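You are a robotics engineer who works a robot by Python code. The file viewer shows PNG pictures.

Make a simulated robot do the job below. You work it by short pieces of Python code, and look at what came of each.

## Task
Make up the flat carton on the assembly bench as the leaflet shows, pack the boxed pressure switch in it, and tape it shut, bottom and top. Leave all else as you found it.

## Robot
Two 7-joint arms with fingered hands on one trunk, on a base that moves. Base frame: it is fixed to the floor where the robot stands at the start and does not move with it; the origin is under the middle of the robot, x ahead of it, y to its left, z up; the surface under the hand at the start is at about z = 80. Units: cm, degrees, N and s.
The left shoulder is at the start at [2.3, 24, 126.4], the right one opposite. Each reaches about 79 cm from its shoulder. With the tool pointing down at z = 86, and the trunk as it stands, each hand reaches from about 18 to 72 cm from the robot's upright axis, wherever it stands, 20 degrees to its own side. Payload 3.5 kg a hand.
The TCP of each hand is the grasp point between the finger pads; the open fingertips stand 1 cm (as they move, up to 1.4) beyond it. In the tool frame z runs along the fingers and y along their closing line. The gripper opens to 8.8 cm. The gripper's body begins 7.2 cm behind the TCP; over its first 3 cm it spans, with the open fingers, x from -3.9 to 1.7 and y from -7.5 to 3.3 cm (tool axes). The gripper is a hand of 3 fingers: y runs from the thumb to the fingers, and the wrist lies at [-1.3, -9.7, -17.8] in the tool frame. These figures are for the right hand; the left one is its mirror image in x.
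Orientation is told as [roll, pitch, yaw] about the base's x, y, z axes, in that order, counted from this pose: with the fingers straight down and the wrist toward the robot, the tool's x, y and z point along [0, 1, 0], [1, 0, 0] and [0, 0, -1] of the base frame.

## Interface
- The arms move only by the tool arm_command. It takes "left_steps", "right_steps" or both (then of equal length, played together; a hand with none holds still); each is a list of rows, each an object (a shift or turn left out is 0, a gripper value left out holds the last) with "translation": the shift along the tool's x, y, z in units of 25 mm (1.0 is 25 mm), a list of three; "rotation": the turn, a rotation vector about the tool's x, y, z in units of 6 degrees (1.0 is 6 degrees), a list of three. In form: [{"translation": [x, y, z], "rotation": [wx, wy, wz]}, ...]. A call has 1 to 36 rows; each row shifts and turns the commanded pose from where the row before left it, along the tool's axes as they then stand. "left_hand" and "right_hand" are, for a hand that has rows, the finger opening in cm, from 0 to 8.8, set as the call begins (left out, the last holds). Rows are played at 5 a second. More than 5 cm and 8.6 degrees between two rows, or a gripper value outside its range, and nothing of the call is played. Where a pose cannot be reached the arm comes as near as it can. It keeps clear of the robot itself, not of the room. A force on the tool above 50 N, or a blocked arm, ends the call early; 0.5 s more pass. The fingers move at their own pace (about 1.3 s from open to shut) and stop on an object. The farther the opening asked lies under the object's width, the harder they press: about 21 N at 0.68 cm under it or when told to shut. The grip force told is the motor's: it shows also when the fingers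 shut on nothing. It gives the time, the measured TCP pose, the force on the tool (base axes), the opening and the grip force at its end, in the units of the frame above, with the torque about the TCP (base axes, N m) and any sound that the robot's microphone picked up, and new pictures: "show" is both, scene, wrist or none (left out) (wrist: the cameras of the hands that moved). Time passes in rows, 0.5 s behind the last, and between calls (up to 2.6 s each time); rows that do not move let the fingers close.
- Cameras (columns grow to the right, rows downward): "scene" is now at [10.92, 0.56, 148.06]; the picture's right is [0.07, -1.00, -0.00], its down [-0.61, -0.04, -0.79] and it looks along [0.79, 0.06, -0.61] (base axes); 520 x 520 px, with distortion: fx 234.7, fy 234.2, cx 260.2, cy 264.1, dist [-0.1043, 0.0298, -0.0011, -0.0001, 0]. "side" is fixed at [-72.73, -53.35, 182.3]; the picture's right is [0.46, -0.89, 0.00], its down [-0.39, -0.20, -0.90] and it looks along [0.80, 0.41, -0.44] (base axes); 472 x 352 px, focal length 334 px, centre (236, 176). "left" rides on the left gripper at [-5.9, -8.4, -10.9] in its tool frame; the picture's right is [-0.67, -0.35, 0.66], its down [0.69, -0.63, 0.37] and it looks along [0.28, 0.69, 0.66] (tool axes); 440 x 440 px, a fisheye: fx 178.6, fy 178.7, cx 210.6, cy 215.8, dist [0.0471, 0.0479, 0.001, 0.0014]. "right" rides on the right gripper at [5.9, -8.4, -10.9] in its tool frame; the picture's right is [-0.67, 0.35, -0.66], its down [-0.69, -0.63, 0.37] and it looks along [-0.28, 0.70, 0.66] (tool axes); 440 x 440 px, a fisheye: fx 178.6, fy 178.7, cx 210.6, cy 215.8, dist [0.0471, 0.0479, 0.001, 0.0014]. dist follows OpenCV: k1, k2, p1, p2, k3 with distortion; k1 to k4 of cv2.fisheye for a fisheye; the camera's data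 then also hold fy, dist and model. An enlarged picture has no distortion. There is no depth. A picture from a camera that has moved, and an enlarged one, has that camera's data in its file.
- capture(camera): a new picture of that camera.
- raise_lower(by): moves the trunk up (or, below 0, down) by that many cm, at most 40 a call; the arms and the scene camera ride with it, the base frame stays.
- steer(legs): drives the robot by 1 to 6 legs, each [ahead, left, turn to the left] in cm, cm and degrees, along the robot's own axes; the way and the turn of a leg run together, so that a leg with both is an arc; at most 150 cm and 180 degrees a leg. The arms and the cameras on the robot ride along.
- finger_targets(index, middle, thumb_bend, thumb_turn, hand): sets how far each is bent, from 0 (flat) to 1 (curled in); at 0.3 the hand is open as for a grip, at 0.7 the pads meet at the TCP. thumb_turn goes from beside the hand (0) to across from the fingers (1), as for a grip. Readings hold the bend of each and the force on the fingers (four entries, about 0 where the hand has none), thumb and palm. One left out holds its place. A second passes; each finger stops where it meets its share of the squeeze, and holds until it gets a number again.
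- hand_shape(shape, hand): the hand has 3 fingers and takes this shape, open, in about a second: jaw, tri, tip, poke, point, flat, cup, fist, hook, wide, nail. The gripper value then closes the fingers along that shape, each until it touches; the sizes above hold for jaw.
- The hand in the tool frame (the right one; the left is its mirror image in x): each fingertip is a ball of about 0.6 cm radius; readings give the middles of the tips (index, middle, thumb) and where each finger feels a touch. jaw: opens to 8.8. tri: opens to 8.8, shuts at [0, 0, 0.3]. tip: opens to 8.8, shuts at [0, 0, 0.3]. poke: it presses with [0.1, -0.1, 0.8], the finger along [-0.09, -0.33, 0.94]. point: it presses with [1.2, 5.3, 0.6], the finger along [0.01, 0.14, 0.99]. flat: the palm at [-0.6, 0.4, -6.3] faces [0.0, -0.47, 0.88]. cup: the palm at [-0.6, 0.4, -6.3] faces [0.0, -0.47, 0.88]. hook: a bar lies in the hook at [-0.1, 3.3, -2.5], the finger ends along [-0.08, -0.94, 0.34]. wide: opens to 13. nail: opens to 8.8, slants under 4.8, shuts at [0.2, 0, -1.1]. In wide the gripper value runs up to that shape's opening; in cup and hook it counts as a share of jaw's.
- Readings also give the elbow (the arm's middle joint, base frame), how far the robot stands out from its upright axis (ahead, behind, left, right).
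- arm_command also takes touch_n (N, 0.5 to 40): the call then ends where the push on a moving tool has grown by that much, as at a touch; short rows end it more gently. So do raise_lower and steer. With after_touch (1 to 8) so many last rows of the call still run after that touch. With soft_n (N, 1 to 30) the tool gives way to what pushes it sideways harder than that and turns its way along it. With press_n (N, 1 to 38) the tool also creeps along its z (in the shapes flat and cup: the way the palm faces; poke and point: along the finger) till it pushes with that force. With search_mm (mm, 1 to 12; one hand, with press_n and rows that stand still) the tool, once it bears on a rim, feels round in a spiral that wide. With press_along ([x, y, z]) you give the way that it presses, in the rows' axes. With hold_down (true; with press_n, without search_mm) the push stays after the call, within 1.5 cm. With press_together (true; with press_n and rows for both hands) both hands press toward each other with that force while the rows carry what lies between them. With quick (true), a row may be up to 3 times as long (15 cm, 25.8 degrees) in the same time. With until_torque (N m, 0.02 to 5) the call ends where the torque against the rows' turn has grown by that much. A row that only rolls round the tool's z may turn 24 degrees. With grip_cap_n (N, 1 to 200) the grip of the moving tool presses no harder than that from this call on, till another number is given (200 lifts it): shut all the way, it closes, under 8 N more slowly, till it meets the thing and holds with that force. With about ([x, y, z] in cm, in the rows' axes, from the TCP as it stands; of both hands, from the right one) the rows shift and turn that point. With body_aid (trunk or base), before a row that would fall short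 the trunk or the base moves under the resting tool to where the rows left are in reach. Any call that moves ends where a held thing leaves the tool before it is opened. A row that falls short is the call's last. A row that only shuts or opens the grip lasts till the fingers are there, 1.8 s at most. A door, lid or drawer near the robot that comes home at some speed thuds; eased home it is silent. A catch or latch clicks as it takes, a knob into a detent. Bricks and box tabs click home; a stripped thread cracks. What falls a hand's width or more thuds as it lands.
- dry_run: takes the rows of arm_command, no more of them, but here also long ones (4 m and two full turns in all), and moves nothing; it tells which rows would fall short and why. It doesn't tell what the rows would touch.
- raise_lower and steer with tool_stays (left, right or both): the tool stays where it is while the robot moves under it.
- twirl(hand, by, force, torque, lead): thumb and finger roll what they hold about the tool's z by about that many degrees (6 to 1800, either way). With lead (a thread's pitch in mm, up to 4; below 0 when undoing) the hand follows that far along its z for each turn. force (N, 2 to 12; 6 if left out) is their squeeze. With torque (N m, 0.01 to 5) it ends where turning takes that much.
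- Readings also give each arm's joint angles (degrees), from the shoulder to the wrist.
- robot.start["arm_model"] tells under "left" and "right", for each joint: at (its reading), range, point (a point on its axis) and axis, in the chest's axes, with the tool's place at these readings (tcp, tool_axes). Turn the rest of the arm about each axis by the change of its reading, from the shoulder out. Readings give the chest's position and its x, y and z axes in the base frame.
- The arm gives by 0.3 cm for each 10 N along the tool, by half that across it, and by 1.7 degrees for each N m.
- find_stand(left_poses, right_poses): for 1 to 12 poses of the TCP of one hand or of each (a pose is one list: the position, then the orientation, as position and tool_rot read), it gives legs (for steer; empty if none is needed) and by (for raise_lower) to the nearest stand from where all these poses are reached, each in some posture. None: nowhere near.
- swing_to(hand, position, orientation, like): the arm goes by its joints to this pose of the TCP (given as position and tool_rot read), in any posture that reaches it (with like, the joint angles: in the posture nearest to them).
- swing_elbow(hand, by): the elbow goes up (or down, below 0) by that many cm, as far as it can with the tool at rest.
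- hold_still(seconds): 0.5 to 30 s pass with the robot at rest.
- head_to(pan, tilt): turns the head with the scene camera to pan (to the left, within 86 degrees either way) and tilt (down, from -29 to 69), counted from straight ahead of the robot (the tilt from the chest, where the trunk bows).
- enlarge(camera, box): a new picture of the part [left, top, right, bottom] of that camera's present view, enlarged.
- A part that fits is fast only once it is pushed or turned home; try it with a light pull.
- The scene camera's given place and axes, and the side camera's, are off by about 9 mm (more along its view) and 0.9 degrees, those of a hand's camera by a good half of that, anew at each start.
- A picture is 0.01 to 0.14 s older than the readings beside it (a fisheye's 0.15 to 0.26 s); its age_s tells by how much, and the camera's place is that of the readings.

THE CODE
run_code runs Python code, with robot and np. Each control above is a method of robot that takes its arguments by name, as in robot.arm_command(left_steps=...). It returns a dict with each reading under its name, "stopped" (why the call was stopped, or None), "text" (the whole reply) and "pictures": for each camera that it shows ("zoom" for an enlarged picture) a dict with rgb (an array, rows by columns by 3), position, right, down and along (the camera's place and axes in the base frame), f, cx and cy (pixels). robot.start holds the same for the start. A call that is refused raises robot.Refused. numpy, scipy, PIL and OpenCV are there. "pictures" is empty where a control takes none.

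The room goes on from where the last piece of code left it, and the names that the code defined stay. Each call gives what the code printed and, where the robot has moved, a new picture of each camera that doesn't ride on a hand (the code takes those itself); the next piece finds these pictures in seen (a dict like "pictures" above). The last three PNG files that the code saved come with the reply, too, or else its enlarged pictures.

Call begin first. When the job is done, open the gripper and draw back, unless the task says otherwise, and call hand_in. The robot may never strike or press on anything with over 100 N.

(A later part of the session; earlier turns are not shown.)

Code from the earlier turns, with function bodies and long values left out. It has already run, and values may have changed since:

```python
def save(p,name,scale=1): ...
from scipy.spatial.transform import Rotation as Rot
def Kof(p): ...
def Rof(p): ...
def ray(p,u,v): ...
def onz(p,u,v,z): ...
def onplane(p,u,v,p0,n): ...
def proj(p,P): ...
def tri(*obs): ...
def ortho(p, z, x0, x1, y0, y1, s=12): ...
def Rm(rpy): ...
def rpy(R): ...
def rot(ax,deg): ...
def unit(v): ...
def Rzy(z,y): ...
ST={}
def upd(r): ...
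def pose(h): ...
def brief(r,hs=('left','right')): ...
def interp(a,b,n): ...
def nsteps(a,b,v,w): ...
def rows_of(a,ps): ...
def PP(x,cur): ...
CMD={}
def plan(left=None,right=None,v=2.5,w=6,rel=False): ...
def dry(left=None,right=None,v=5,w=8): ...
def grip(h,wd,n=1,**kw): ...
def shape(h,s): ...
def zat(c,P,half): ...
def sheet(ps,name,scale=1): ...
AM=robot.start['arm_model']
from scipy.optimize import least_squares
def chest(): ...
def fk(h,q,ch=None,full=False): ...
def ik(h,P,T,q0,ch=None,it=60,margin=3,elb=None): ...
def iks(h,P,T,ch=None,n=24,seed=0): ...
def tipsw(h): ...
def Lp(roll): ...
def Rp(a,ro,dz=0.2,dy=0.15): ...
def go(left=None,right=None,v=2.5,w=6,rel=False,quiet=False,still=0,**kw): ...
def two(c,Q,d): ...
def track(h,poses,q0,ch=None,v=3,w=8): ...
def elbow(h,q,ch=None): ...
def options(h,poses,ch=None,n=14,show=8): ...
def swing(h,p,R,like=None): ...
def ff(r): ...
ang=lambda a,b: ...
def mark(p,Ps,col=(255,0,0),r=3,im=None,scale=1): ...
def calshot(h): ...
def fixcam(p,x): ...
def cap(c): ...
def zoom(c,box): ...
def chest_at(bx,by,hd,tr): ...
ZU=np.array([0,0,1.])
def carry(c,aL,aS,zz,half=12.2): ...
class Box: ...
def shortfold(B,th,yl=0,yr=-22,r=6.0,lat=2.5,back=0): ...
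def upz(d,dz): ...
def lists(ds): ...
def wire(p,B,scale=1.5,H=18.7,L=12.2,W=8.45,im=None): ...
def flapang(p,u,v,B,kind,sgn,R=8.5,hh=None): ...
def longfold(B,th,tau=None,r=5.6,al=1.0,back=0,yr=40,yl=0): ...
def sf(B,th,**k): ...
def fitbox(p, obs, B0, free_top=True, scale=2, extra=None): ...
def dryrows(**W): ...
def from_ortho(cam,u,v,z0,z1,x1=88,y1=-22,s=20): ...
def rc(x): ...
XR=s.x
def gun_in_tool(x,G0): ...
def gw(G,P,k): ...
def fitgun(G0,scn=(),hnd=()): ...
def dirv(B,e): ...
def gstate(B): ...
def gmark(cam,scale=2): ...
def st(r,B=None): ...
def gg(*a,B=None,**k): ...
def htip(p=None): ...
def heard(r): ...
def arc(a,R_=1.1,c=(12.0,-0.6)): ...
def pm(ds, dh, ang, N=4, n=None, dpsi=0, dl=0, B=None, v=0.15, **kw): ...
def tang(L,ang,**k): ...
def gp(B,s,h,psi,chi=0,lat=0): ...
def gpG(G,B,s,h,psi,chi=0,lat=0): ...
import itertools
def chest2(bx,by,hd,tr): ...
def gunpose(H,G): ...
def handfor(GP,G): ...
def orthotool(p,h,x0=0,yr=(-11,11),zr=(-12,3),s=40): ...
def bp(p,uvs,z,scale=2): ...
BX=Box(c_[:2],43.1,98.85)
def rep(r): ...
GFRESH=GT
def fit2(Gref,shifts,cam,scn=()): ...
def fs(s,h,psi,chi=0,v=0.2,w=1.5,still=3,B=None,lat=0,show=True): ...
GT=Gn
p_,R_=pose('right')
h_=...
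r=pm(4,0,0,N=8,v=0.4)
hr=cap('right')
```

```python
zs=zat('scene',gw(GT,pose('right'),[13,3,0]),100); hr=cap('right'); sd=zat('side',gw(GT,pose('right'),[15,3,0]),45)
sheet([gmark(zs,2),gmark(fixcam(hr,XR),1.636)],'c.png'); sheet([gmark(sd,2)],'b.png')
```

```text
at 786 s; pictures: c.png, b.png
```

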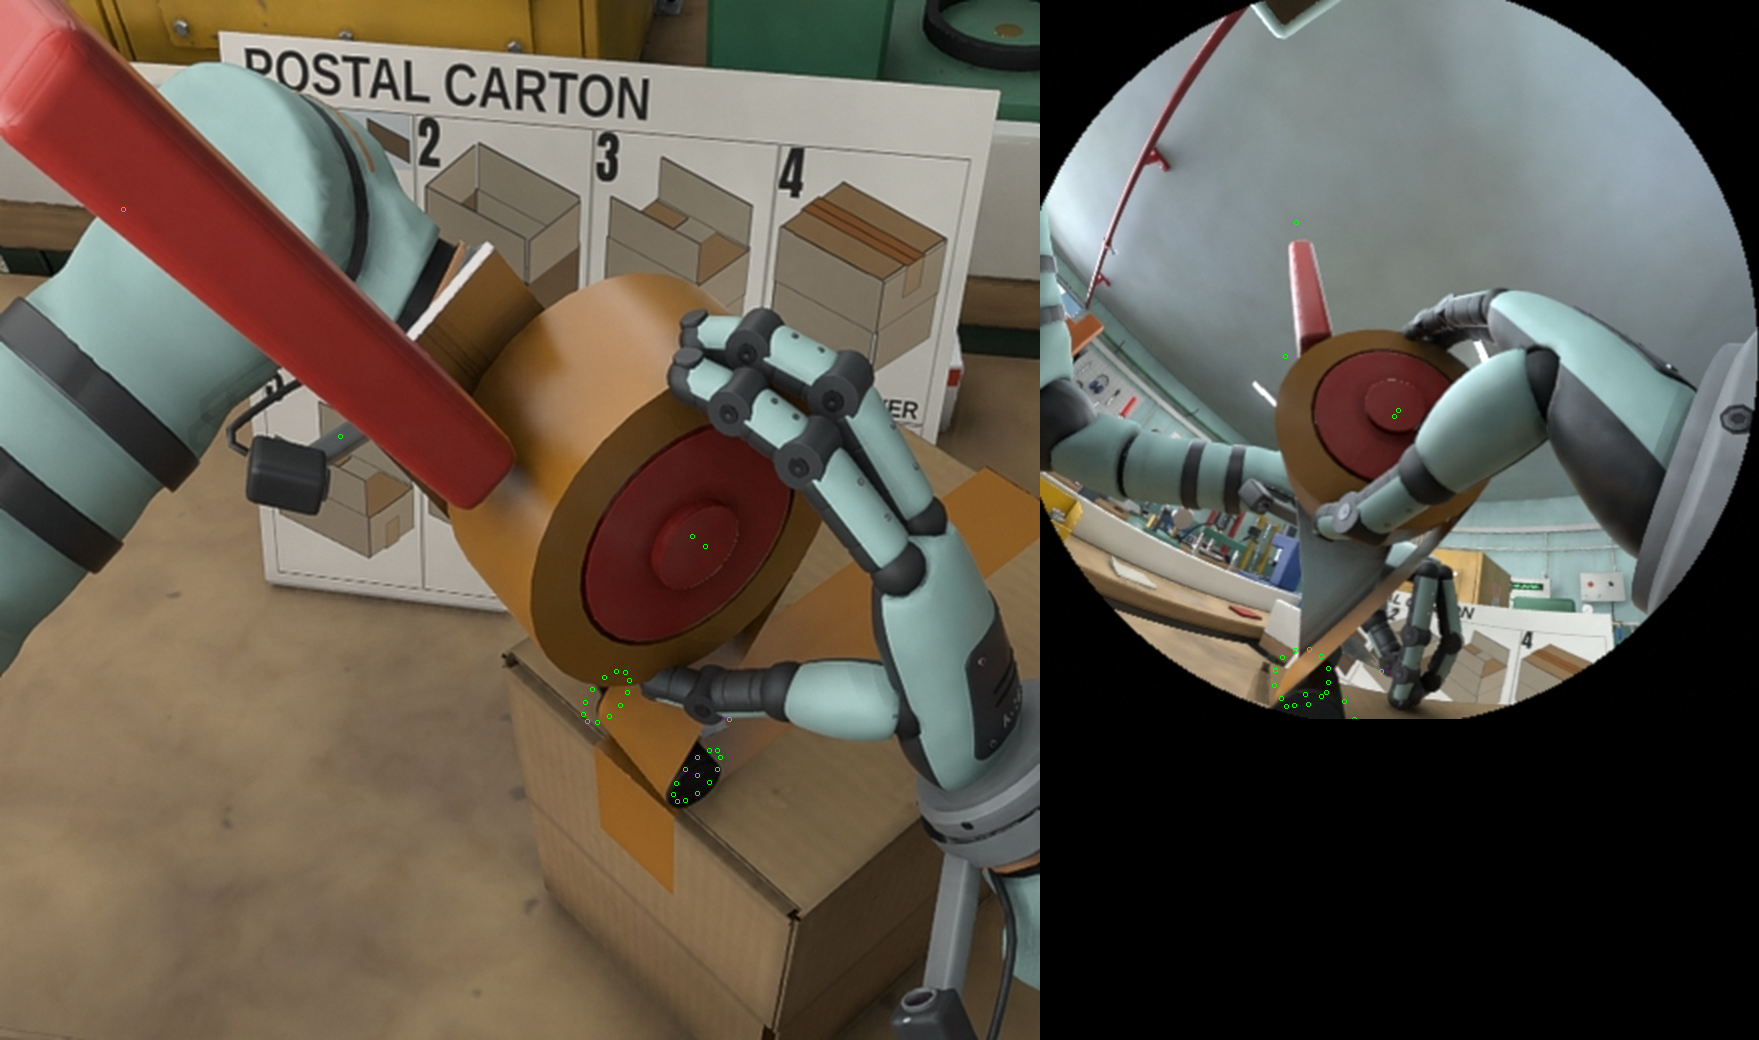

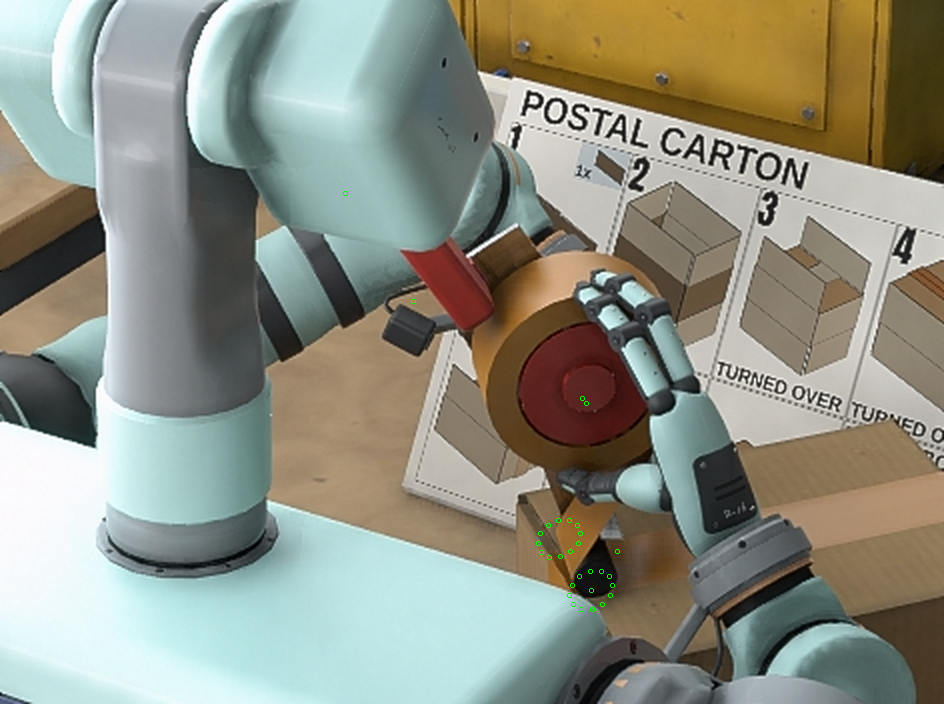

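```python
Gn=fit2(GFRESH,{'hend':(-50,77),'knob':(-10,3)},hr,[(zs,{'roller':(693,775),'knob':(700,548)},2)])
GT=Gn; print(GT,gstate(BX)); GP=gunpose(pose('right'),GT); print('axes',np.round(GP[1].T@np.array([BX.t,BX.n,ZU]).T,2))
u_,v_,w_=GP[1].T
RLg=Rzy(-u_,-w_); print(rpy(RLg))
pre=GP[0]+36*u_+3.2*v_+3*w_
pl,Rl=pose('left')
way=[(pl+[0,0,3],Rl),(BX.P(8,13,12),Rl),(BX.P(18,14,28),Rm([15,-12,-115])),(pre,RLg)]
dry(left=way,v=3,w=5)
```

```text
dx [ -2.84   0.18  -0.58 -25.99 -18.3   -6.74] res [ 0.1 -0.4 -0.2  0.4  0.3  0.9 -0.1 -0.5  0.5]
(array([ -3.09, -11.82,   0.66]), array([[ 0.52, -0.67, -0.53],
       [ 0.78,  0.62, -0.01],
       [ 0.34, -0.41,  0.85]])) [10.84  0.6   1.12 58.01]
axes [[ 0.53  0.07  0.85]
 [-0.84 -0.1   0.53]
 [-0.12  0.99 -0.01]]
[  32.24   -0.56 -140.21]
left hand would fall short: row 12, 13, 14, 15, 16, 17, 18, 19 (row 12: joint 5 at its end (1 is at the shoulder); short by 2.5 cm and 3.0 degrees; another posture of the arm reaches the last pose; with body_aid the robot looks for a place from which the rows are in reach)
left fingertips at the last pose, as now bent (base frame): [[26.0, 17.5, 130.9], [26.8, 16.5, 131.8], [25.9, 17.0, 131.5]]
at 786 s; pictures: scene, side
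```

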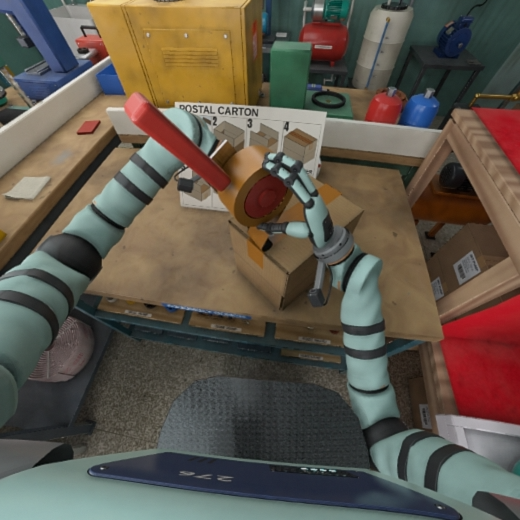

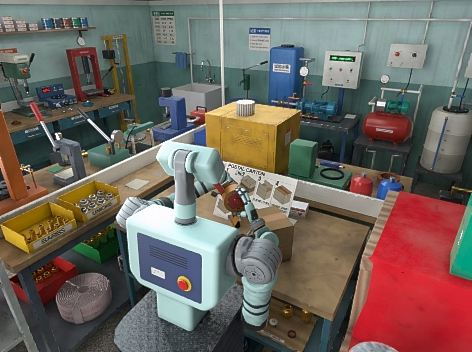

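```python
loL,hiL=np.array(AM['left']['range']).T
def lgrip(kind,eps,sg,uu=26.0,back=0):
    if kind=='w': z=-np.cos(np.radians(eps))*u_+np.sin(np.radians(eps))*v_; y=sg*w_
    else: z=-np.cos(np.radians(eps))*u_-np.sin(np.radians(eps))*w_; y=sg*v_
    return GP[0]+uu*u_+3.2*v_-back*z,Rzy(z,y)
for kind,eps,sg in itertools.product('wv',(0,30,60,90),(-1,1)):
    g=lgrip(kind,eps,sg); pr=lgrip(kind,eps,sg,back=8)
    mid=(BX.P(10,14,14),interp((pl,Rl),pr,3)[0][1])
    wv,Q=track('left',[(pl,Rl),mid,(pr[0]+4*BX.n,pr[1]),pr,g],ST['left_joint angles'])
    print(kind,eps,sg,round(wv,1),'m',round(np.min(np.minimum(Q-loL,hiL-Q))),np.round(Q[-1]),'elb',np.round(elbow('left',Q[-1],None)),'wrist',np.round(g[0]+g[1]@[1.3,-9.7,-17.8]),'cam',np.round(g[0]+g[1]@[-5.9,-8.4,-10.9]))
```

```text
w 0 -1 7.6 m 3 [  73.   63.  -19.  115.  161. -101.  -39.] elb [ 19.  44. 120.] wrist [ 29.  24. 139.] cam [ 26.  25. 130.]
w 0 1 0.4 m 3 [ 163.   75. -111.  141.  121.  -86.  169.] elb [  5.  40. 145.] wrist [ 13.  13. 138.] cam [ 20.   7. 136.]
w 30 -1 2.4 m 3 [  53.   42.   10.  127.  148. -106.  -43.] elb [ 20.  40. 107.] wrist [ 25.  29. 133.] cam [ 25.  26. 123.]
w 30 1 4.6 m 3 [-17. 128.  67. 141. 101. -69. 169.] elb [  2.  46. 137.] wrist [  9.  18. 131.] cam [ 16.  11. 134.]
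w 60 -1 0.0 m 5 [ 36.  28.  18. 135. 137. -89. -76.] elb [14. 36. 97.] wrist [ 23.  31. 124.] cam [ 26.  25. 117.]
w 60 1 12.2 m 3 [-63. 114.  95. 141.  65. -42. 169.] elb [  1.  50. 130.] wrist [  8.  19. 122.] cam [ 13.  14. 129.]
w 90 -1 0.0 m 3 [  27.    1.   22.  134.  140.  -93. -107.] elb [10. 24. 91.] wrist [ 24.  29. 115.] cam [ 29.  21. 113.]
w 90 1 7.6 m 3 [ -7. -20. -23. 141.  16. -10.  77.] elb [-7. 12. 90.] wrist [ 10.  16. 113.] cam [ 13.  15. 123.]
v 0 -1 7.9 m 3 [ 154.   71. -112.  121.  161.  -94. -134.] elb [  9.  39. 144.] wrist [ 25.  11. 144.] cam [ 32.  14. 137.]
v 0 1 0.6 m 3 [ 55.  70.  -0. 141. 109. -77.  55.] elb [ 14.  48. 117.] wrist [ 17.  26. 134.] cam [ 14.  17. 128.]
v 30 -1 13.4 m 3 [ 100.   75.  -55.  119.  161. -107. -134.] elb [ 17.  44. 130.] wrist [ 33.  17. 142.] cam [ 37.  15. 134.]
v 30 1 0.0 m 8 [ 45.  75.  -5. 129. 136. -55.  26.] elb [ 11.  50. 116.] wrist [ 24.  30. 131.] cam [ 18.  22. 130.]
v 60 -1 19.9 m 3 [  69.   71.  -31.  110.  161. -102. -149.] elb [ 17.  47. 120.] wrist [ 40.  19. 137.] cam [ 41.  14. 128.]
v 60 1 0.0 m 3 [  44.   27.   14.  117.  144. -100.   56.] elb [ 18.  34. 100.] wrist [ 31.  31. 125.] cam [ 24.  25. 128.]
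v 90 -1 25.6 m 3 [  53.   39.   -9.  105.  161. -111. -136.] elb [ 20.  38. 106.] wrist [ 45.  17. 130.] cam [ 42.  10. 123.]
v 90 1 4.2 m 3 [  44.    2.   23.  109.  155. -116.   74.] elb [17. 22. 96.] wrist [ 36.  28. 117.] cam [ 29.  26. 124.]
at 786 s; pictures: none, as the robot has not moved
```

```python
g=lgrip('w',58,-1); pr=lgrip('w',58,-1,back=7)
mid=(BX.P(10,14,14),interp((pl,Rl),pr,3)[0][1])
way=[(pl+[0,0,3]+1*BX.n,Rl),mid,(pr[0]+5*BX.n,pr[1]),pr]
d=dry(left=way+[g],v=3,w=6)
if 'every row' in d['text']:
    CMD.clear(); p_,R_=pose('right'); r=go(right=[(p_+[0,0,0.02],R_)],v=0.2,still=2,quiet=True); st(r)
    r=go(left=way[:2],v=2,w=5)
    r=go(left=way[2:],v=2,w=5,left_hand=8.5); st(r)
    zs=zat('scene',gw(GT,pose('right'),[22,3,0]),110); hl=cap('left')
    sheet([gmark(zs,1.8),gmark(hl,1.8)],'c.png')
```

```text
every row is in reach
left fingertips at the last pose, as now bent (base frame): [[27.4, 11.1, 122.4], [27.3, 11.1, 123.9], [26.8, 11.0, 123.0]]
gun [10.88  0.59  1.15 58.02] F t,n,z [-0.64  0.19  9.9 ] M [-0.02 -0.18  0.01] L [ 0.18 -1.13 18.2 ] touch [[0.39, 5.42, -0.22], [-0.97, 5.35, 0.04], [0.0, -5.18, -0.5]] elb [  2. -22.  88.]
L [ 43.97  11.73 111.99] [  31.7  -20.8 -112.5] F [-0.4 -0.4 -0.4] M [ 0.04 -0.01  0.01] w 0.01 g 21.1 elb [ 20.  39. 107.]
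  > right_touch: [[0.49, 5.19, 0.21], [-1.05, 5.53, 0.13], [0.03, -4.97, -0.4]]
  !! off target left 0.92 0.3
L [ 22.45  16.46 123.71] [  90.1   -0.5 -140.3] F [-0.1 -0.7  0. ] M [ 0.03 -0.02 -0.05] w 8.13 g 0.1 elb [11. 41. 97.]
  > right_touch: [[0.43, 5.33, 0.28], [-1.04, 5.46, 0.14], [-0.05, -5.08, -0.26]]
gun [10.94  0.68  1.13 58.51] F t,n,z [ 0.69 -1.46  8.2 ] M [-0.06 -0.08  0.  ] L [-0.41 -0.58  0.  ] touch [[0.43, 5.33, 0.28], [-1.04, 5.46, 0.14], [-0.05, -5.08, -0.26]] elb [  2. -22.  88.]
at 794 s; pictures: scene, side, c.png
```

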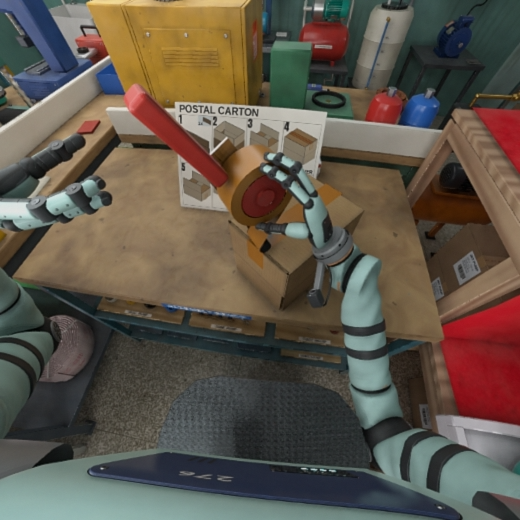

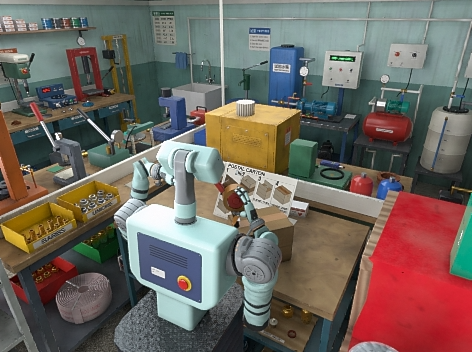

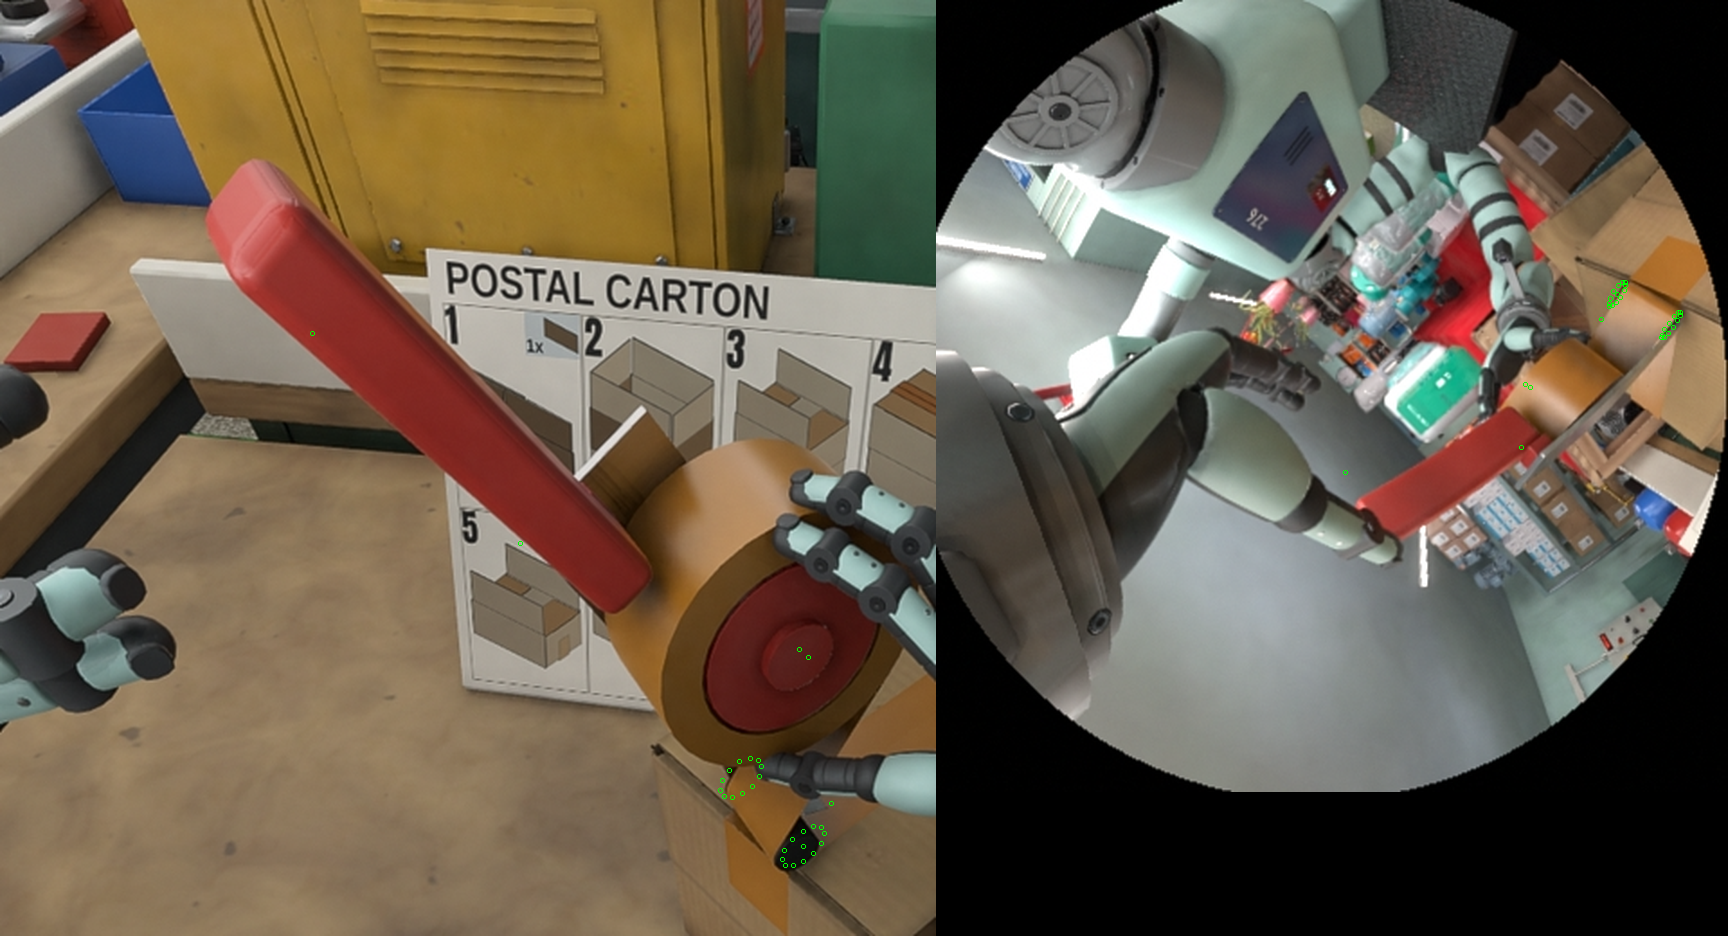

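```python
def sray(p,uv,s): return ray(p,(uv[0]+.5)/s-.5,(uv[1]+.5)/s-.5)
def tri2(rs):
    A=np.zeros((3,3)); b=np.zeros(3)
    for o,d in rs: M=np.eye(3)-np.outer(d,d)/(d@d); A+=M; b+=M@o
    x=np.linalg.solve(A,b); return x,[round(float(np.linalg.norm(np.cross(x-o,d))/np.linalg.norm(d)),2) for o,d in rs]
E,e1=tri2([sray(zs,(248,208),1.8),sray(hl,(436,522),1.8)]); Rt,e2=tri2([sray(zs,(612,562),1.8),sray(hl,(589,430),1.8)])
print(E,e1,Rt,e2); GP=gunpose(pose('right'),GT)
print(GP[1].T@(E-GP[0]),GP[1].T@(Rt-GP[0]),np.linalg.norm(E-Rt),BX.loc(E),BX.loc(Rt))
z2=zat('left',E,70); z3=zat('side',E,45)
sheet([mark(z2,[E,Rt],scale=1.7),mark(z3,[E,Rt],scale=2)],'c.png')
print(tipsw('left')); print(pose('left'))
```

```text
[ 28.06  12.87 126.64] [0.35, 0.35] [ 31.8    7.68 115.57] [0.06, 0.06]
[28.81  4.17  1.81] [16.03  3.77  1.49] 12.788820366568517 [22.2   4.24 27.79] [15.92  3.   16.72]
[[ 18.95  13.2  123.21]
 [ 19.05  13.17 124.61]
 [ 26.24  19.33 123.69]]
(array([ 22.45,  16.46, 123.71]), array([[ 0.01, -0.77,  0.64],
       [ 0.01, -0.64, -0.77],
       [ 1.  ,  0.01,  0.  ]]))
at 794 s; pictures: c.png
```

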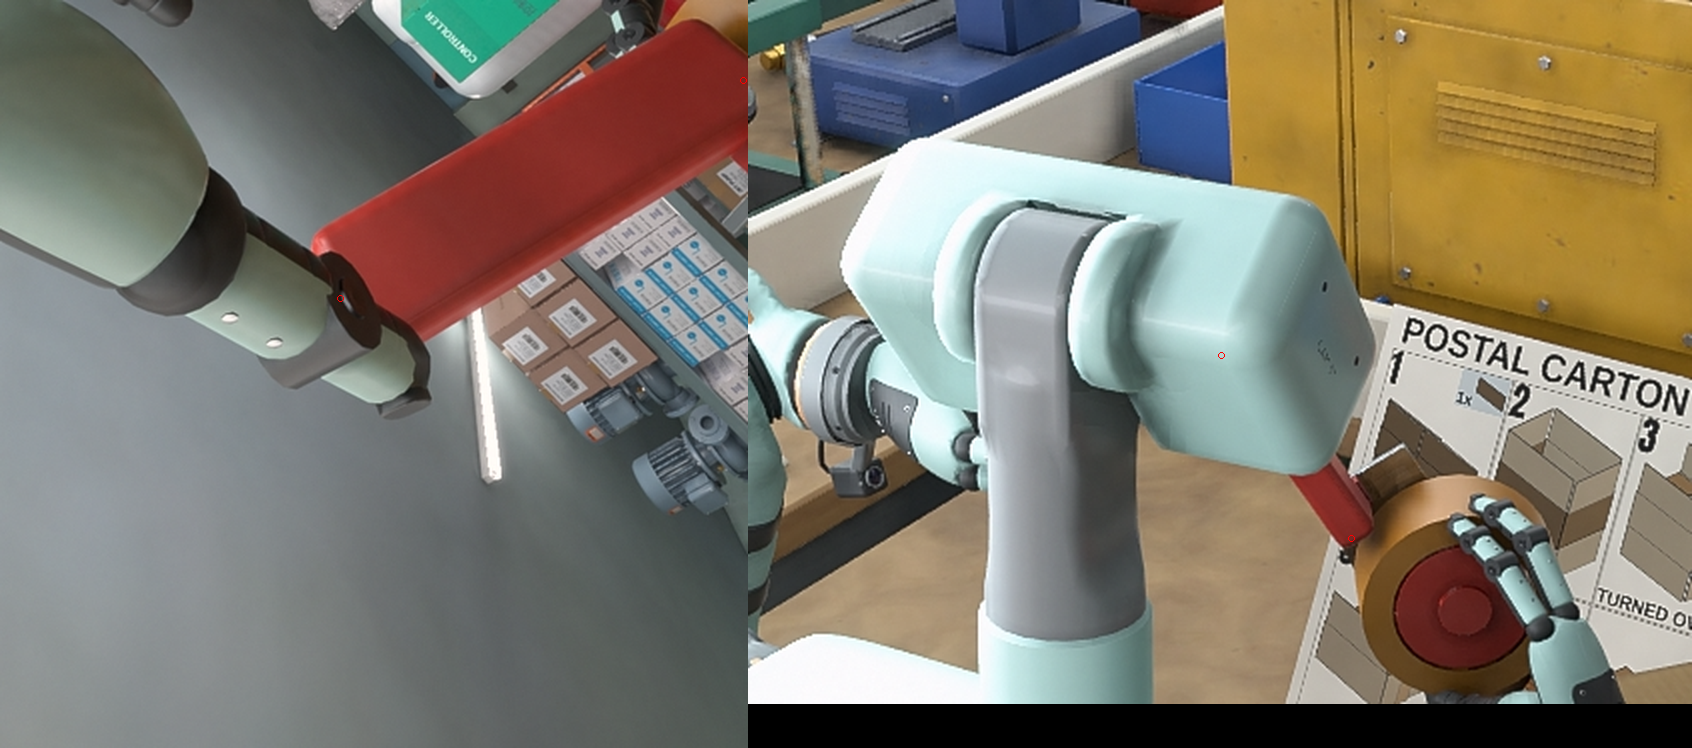

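```python
CMD.pop('left',None); pl2,Rl2=pose('left')
Gp=E+(Rt-E)*0.30+0.6*Rl2[:,2]+0.3*Rl2[:,1]
r=go(left=[(pl2+0.35*(Gp-pl2)-1.0*Rl2[:,1],Rl2),(Gp,Rl2)],v=2,w=5,quiet=True)
r=upd(robot.arm_command(left_steps=[{}]*5,left_hand=0)); brief(r); print(r['left_finger forces'],r['left_fingertips']); rep(r); st(r)
zs=zat('scene',gw(GT,pose('right'),[16,3,0]),110); hl=cap('left'); hr=cap('right')
sheet([gmark(zs,1.8),gmark(fixcam(hr,XR),1.636)],'c.png')
```

```text
L [ 29.26  10.64 123.4 ] [  90.1   -0.5 -140.3] F [-0.2 -1.2  0.2] M [-0.01  0.03  0.01] w 2.59 g 20.9 elb [16. 36. 98.]
R [ 31.72   1.9  112.03] [119.3 -83.2 -47.5] F [-1.4  1.1  2.5] M [-0.07 -0.15  0.02] w 9.57 g 20.7 elb [  2. -22.  88.]
  > left_touch: [[-0.48, 1.91, 0.42], [0.77, 1.73, -0.05], [-0.04, -1.44, 0.21]]
  > right_touch: [[0.42, 5.39, 0.3], [-1.02, 5.57, 0.2], [0.02, -5.01, -0.28]]
[13.9, 6.0, 0.1, 0.0, 19.2, 0.1] [[-0.45, 2.22, 0.33], [1.0, 1.94, 0.32], [0.05, -1.86, 0.19]]
w 9.57 [7.0, 18.4, 0.0, 0.0, 19.9, 0.1] tips [[0.65, 5.13, -0.04], [-1.02, 5.78, 0.12], [0.05, -5.31, 0.05]] touch [[0.42, 5.39, 0.3], [-1.02, 5.57, 0.2], [0.02, -5.01, -0.28]] F [-1.4, 1.1, 2.5] [31.72, 1.9, 112.03]
gun [10.91  0.74  1.16 58.52] F t,n,z [ 1.77 -0.15  6.8 ] M [-0.05 -0.16  0.02] L [-0.67 -1.01  0.2 ] touch [[0.42, 5.39, 0.3], [-1.02, 5.57, 0.2], [0.02, -5.01, -0.28]] elb [  2. -22.  88.]
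at 799 s; pictures: scene, side, c.png
```

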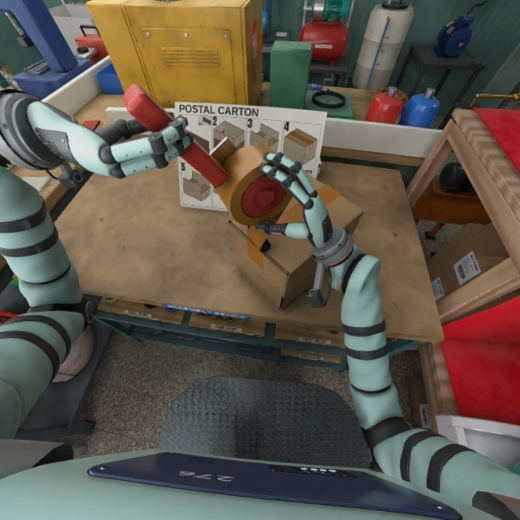

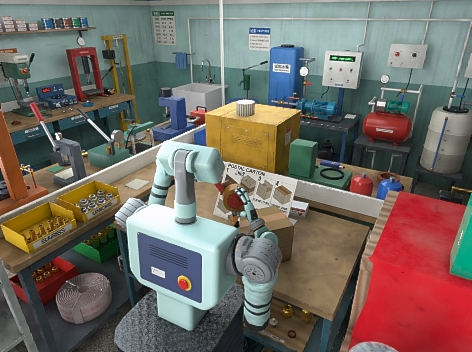

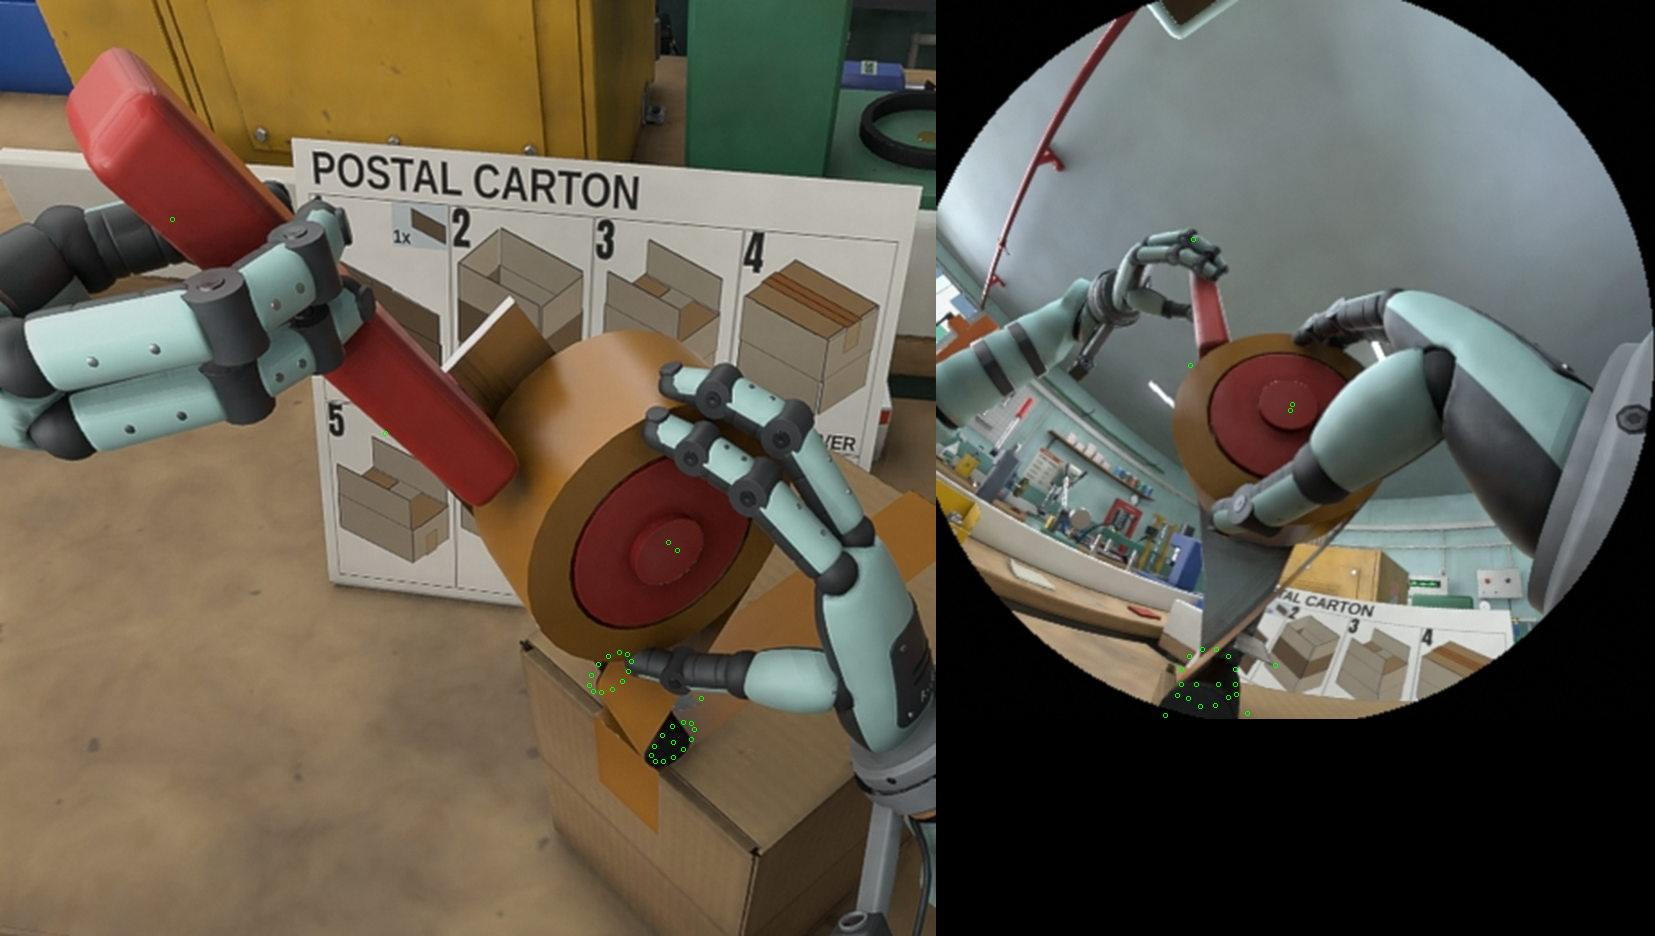

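```python
CMD.clear(); p_,R_=pose('right')
r=upd(robot.arm_command(right_steps=[{}]*4,right_hand=13)); brief(r)
r=go(right=[(p_-3*R_[:,2],R_)],v=1,quiet=True)
pl3,Rl3=pose('left'); print(BX.loc(pl3))
RL4=rot('z',6)@Rl3
r=go(left=[(pl3-3.0*BX.n+[0,0,-0.15],RL4)],v=0.5,w=1.5,still=2); print(r['left_mean force'],r['left_fingertips'])
# right hand to the nominal fresh-grip attitude, 4 cm back
GT=GFRESH; pn,Rn=gp(BX,10.5,1.25,59)
r=go(right=[(pn-4.5*Rn[:,2],Rn)],v=1.2,w=4)
zs=zat('scene',BX.P(14,0,13),110); hr=cap('right')
sheet([zs,fixcam(hr,XR)],'c.png',1.8)
```

```text
L [ 29.28  10.66 123.38] [  90.    -0.5 -140.4] F [-0.7 -0.5 -0.2] M [ 0.    0.03 -0.01] w 2.51 g 21.2 elb [16. 36. 98.]
R [ 31.69   1.79 111.84] [118.3 -83.  -46.4] F [ 0.1  0.4 -0.1] M [ 0.02 -0.02  0.01] w 12.93 g 0.0 elb [  2. -22.  89.]
  > left_touch: [[-0.47, 1.9, 0.39], [0.75, 1.92, -0.05], [-0.04, -1.46, 0.22]]
[19.78  3.42 24.54]
L [ 27.1    8.47 123.17] [  90.1   -0.4 -134.4] F [-0.2  1.8 -0.6] M [ 0.05 -0.01  0.03] w 2.48 g 21.0 elb [15. 35. 97.]
  > left_touch: [[-0.51, 1.91, 0.43], [0.7, 1.95, -0.09], [0.18, -1.53, 0.26]]
  > heard: rip
[0.15, -0.01, 0.11] [[-0.45, 2.22, 0.33], [0.94, 1.78, 0.32], [0.06, -1.87, 0.22]]
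R [ 29.68  -2.32 111.87] [126.7 -89.4 -79.6] F [ 0.1  0.3 -0.5] M [ 0.02 -0.02  0.01] w 12.93 g 0.1 elb [ -4. -28.  88.]
  > left_touch: [[-0.52, 1.9, 0.42], [0.74, 1.89, -0.18], [0.02, -1.57, 0.14]]
at 806 s; pictures: scene, side, c.png
```

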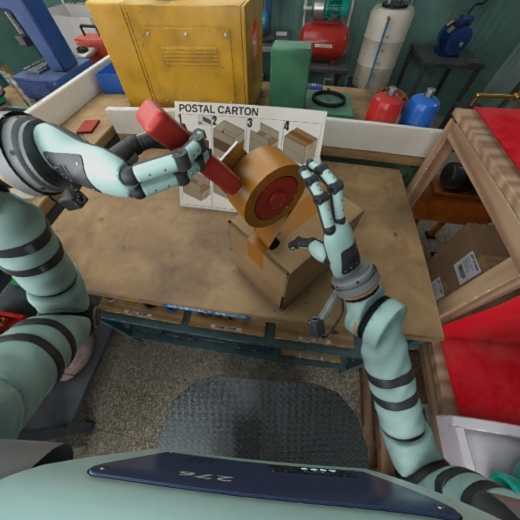

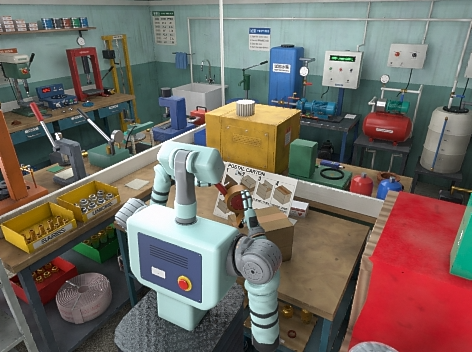

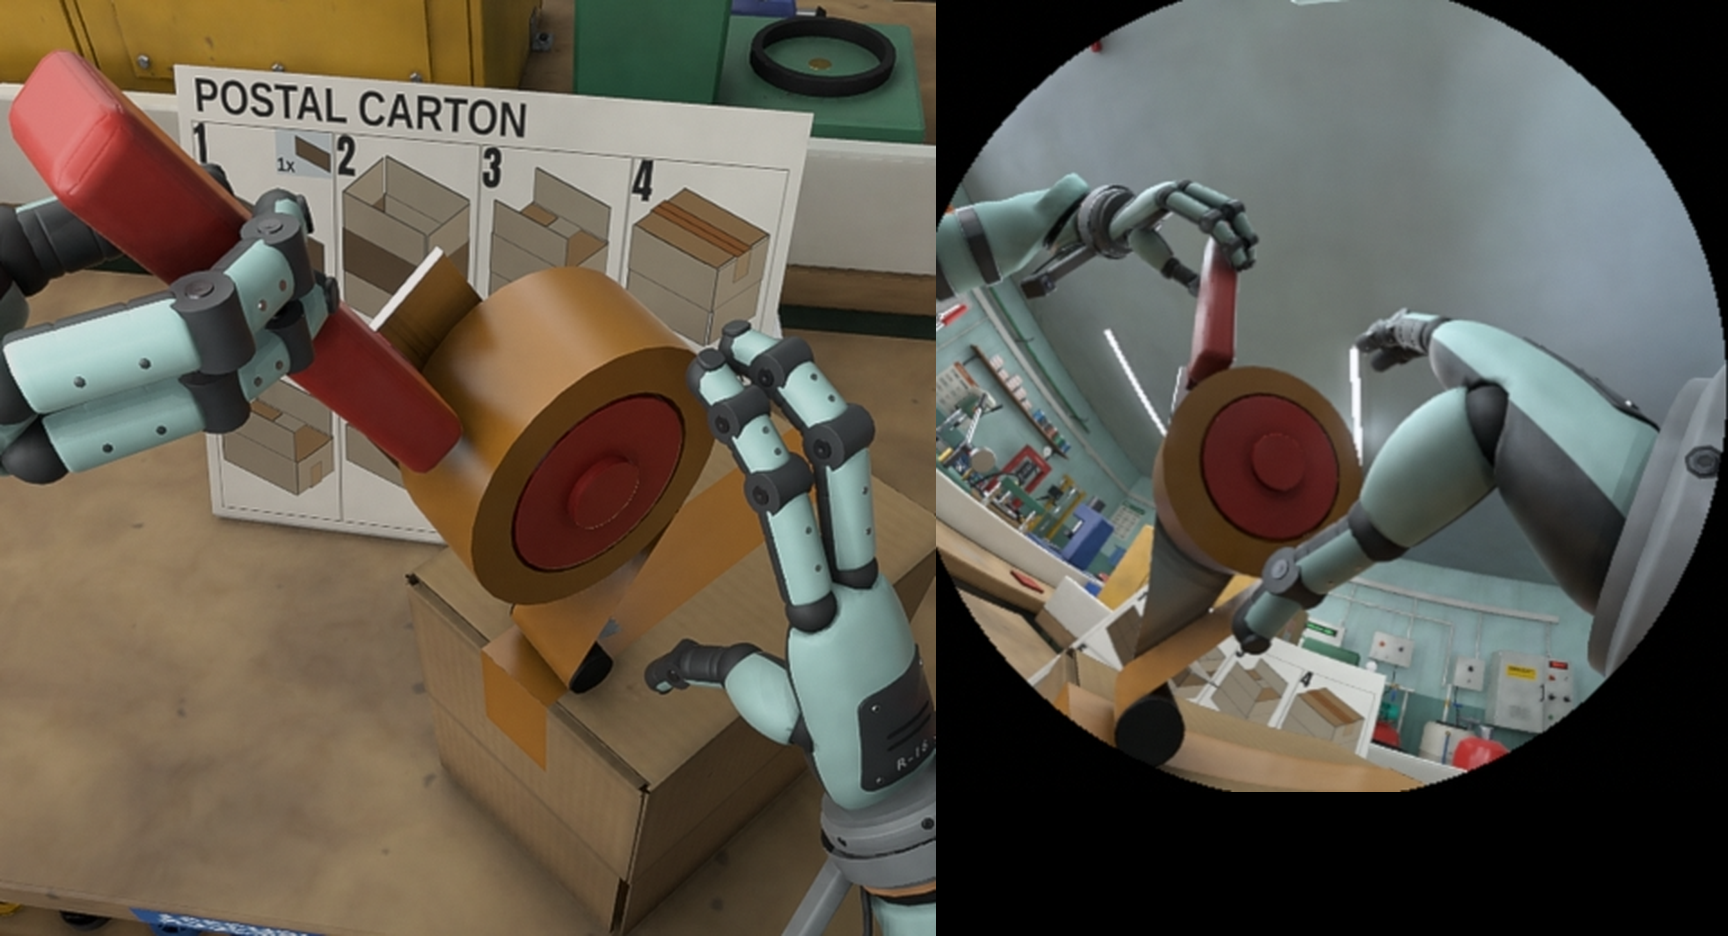

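```python
hc=fixcam(hr,XR)
K,e1=tri2([sray(zs,(608,496),1.8),sray(hc,(344,462),1.8)]); Rr,e2=tri2([sray(zs,(591,668),1.8),sray(hc,(214,730),1.8)])
print(BX.loc(K),e1,BX.loc(Rr),e2,np.linalg.norm(K-Rr))
def circ(GP,r_,w,c=(10.3,6.1),n=72): 
    th=np.linspace(0,2*np.pi,n,endpoint=False); return GP[0]+np.c_[c[0]+r_*np.cos(th),c[1]+r_*np.sin(th),np.full(n,w)]@GP[1].T
def cdist(cam,P,uv,s):
    q=(proj(cam,P)+.5)*s-.5; a=q; b=np.roll(q,-1,0); out=[]
    for x in uv:
        x=np.array(x); t=np.clip(((x-a)*(b-a)).sum(1)/((b-a)**2).sum(1),0,1); out.append(np.min(np.linalg.norm(a+t[:,None]*(b-a)-x,axis=1)))
    return np.array(out)
GP0=gunpose(gp(BX,10,1.25,56),GFRESH)
def mk(x): return GP0[0]+x[:3],GP0[1]@Rot.from_rotvec(np.radians(x[3:6])).as_matrix()
def f(x):
    G=mk(x); P=lambda k:G[0]+G[1]@np.array(k,float)
    e=[(proj(zs,P([10.3,6.1,-3]))[0]*1.8-[608,496])/4,(proj(hc,P([10.3,6.1,-3]))[0]*1.8-[344,462])/2,(proj(zs,P([0,0,-2.65]))[0]*1.8-[591,668])/4,(proj(hc,P([0,0,-2.65]))[0]*1.8-[214,730])/4]
    e.append([(G[1].T@(pose('left')[0]-G[0]))[2]/0.2]); e.append([(BX.loc(G[0])[2]-1.3)/0.15])
    e.append(cdist(zs,circ(G,5.35,-2.45),[(472,565),(510,603),(655,345),(560,385),(490,470),(600,572)],1.8)/3)
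    e.append(cdist(hc,circ(G,5.35,-2.45),[(228,460),(320,366),(428,480),(260,548),(400,405)],1.8)/2)
    return np.concatenate(e)
s=least_squares(f,np.zeros(6)); print(s.x,np.round(s.fun,1)); GPf=mk(s.x)
print(BX.loc(GPf[0]),np.round(GPf[1].T@np.array([BX.t,BX.n,ZU]).T,3), GPf[1].T@(pose('left')[0]-GPf[0]))
sheet([mark(zs,np.r_[circ(GPf,5.35,-2.45,n=36),circ(GPf,5.35,2.35,n=36),circ(GPf,1.25,-2.65,(0,0),12)],col=(0,255,0),r=2,scale=1.8),mark(hc,np.r_[circ(GPf,5.35,-2.45,n=36),circ(GPf,5.35,2.35,n=36),circ(GPf,1.25,-2.65,(0,0),12)],col=(0,255,0),r=2,scale=1.8)],'c.png')
```

```text
[10.71 -3.53 13.26] [0.1, 0.1] [ 9.72 -2.34  0.97] [0.01, 0.01] 12.385771896214946
[  0.31  -0.44   0.28 -10.75  -3.33   0.05] [ 0.6 -0.  -1.2 -1.2  0.4  0.5  0.5 -2.1 -1.   1.5  0.8  2.2  0.9  1.9  0.7  1.7  0.9  1.2  1.6  1.7  2.2]
[ 9.47 -0.11  1.53] [[ 0.55  0.06  0.83]
 [-0.81 -0.19  0.55]
 [-0.19  0.98  0.06]] [24.72  4.06 -0.2 ]
at 806 s; pictures: c.png
```

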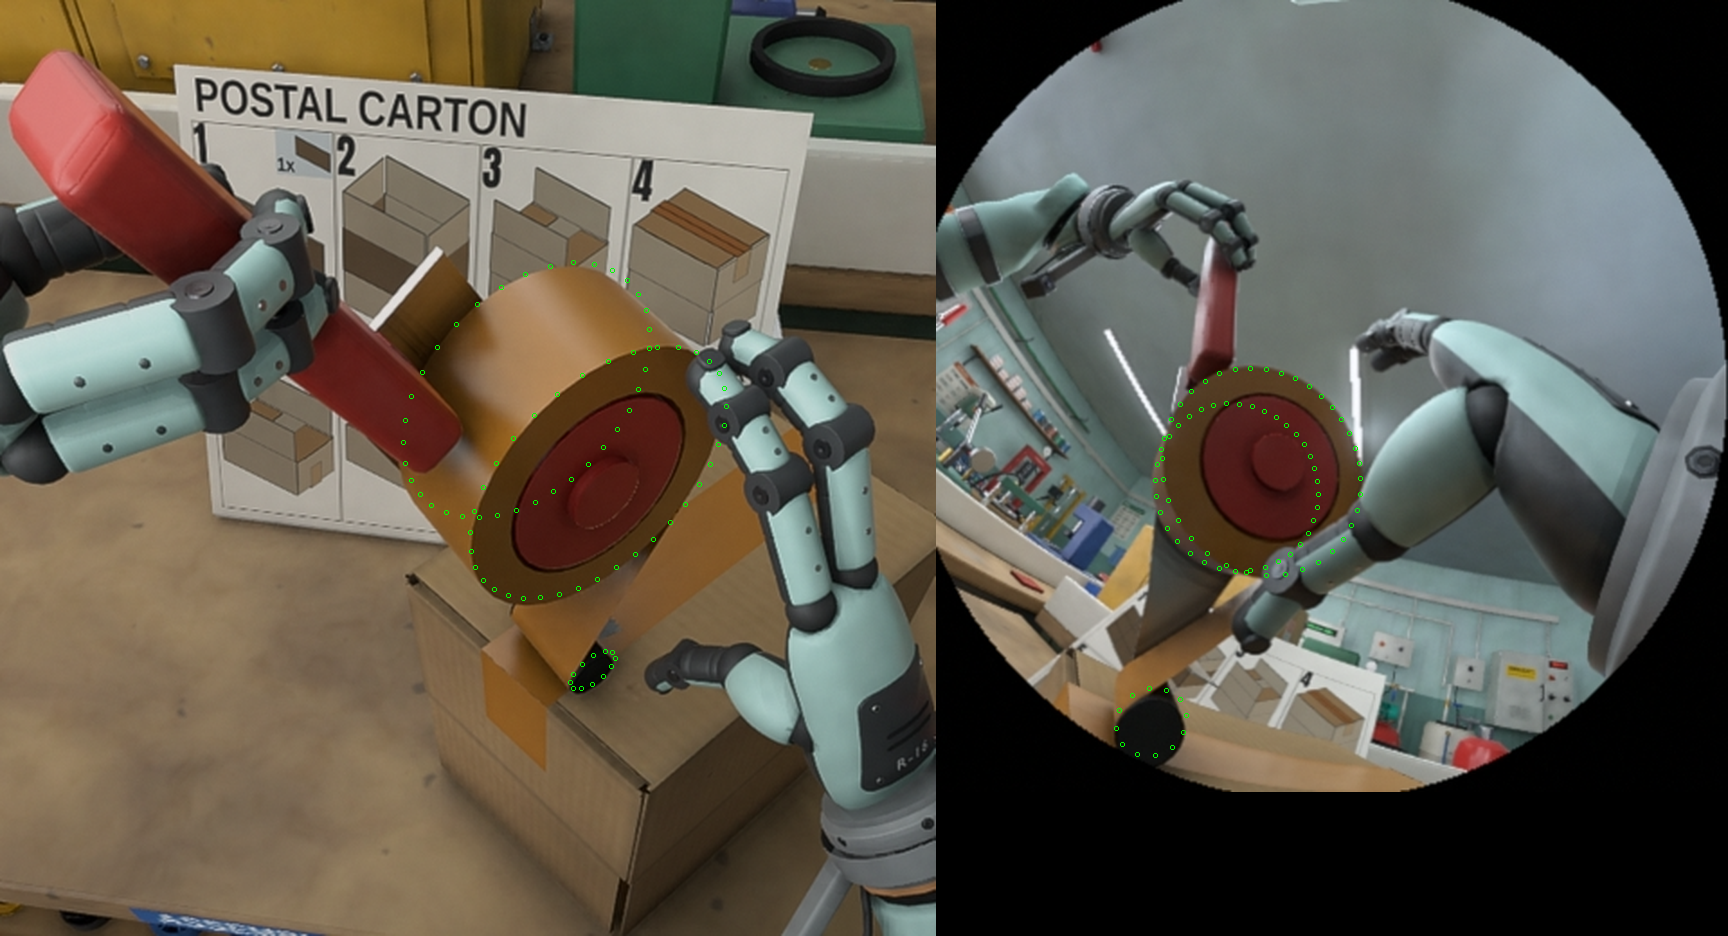

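```python
pn,Rn=handfor(GPf,GFRESH); zt=Rn[:,2]
r=go(right=[(pn-3*zt,Rn),(pn-1.0*zt,Rn)],v=0.7,w=3,right_hand=12.3,quiet=True); rep(r)
r=go(right=[(pn-0.9*zt,Rn)],v=0.3,right_hand=11.7,still=3,quiet=True); rep(r)
r=go(right=[(pn+0.15*zt,Rn)],v=0.3,still=1,quiet=True); rep(r)
r=upd(robot.arm_command(right_steps=[{}]*9,right_hand=0)); rep(r); brief(r,['left'])
hr=cap('right'); sheet([gmark(fixcam(hr,XR),1.636),gmark(zat('scene',BX.P(11,0,8),60),1.4)],'c.png')
```

```text
w 12.34 [0.0, 0.1, 0.1, 0.0, 0.0, 0.0] tips [[0.47, 6.75, -0.92], [-0.98, 6.73, -0.79], [-0.03, -6.87, -0.96]] touch None F [0.4, -0.2, -0.4] [31.62, -0.31, 112.44]
w 11.79 [0.1, 0.0, 0.1, 0.0, 0.1, 0.0] tips [[0.55, 6.38, -0.8], [-0.94, 6.45, -0.54], [0.1, -6.47, -0.83]] touch None F [0.5, 0.2, -1.1] [31.5, -0.0, 112.14]
w 11.79 [0.1, 0.0, 0.0, 0.1, 1.7, 0.1] tips [[0.55, 6.38, -0.8], [-0.94, 6.45, -0.54], [0.01, -6.57, -0.8]] touch [None, None, [-0.11, -5.38, -1.37]] F [-0.8, 0.7, -1.6] [32.52, 0.63, 112.32]
w 10.04 [16.0, 6.3, 0.0, 0.1, 21.6, 0.1] tips [[0.63, 5.59, -0.08], [-0.92, 5.44, 0.08], [0.13, -5.98, -0.39]] touch [[0.48, 5.24, -1.0], [-0.8, 5.06, 0.14], [-0.05, -5.44, -1.16]] F [-0.8, -0.4, 0.1] [32.49, 0.6, 112.36]
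L [ 27.28   8.59 123.04] [  90.    -0.3 -134.2] F [ 2.  -0.7  1.1] M [ 0.11 -0.04  0.14] w 2.44 g 21.2 elb [16. 35. 97.]
  > left_touch: [[-0.35, 1.92, 0.27], [0.75, 1.86, -0.26], [-0.01, -1.57, 0.2]]
  > right_touch: [[0.48, 5.24, -1.0], [-0.8, 5.06, 0.14], [-0.05, -5.44, -1.16]]
at 813 s; pictures: scene, side, c.png
```

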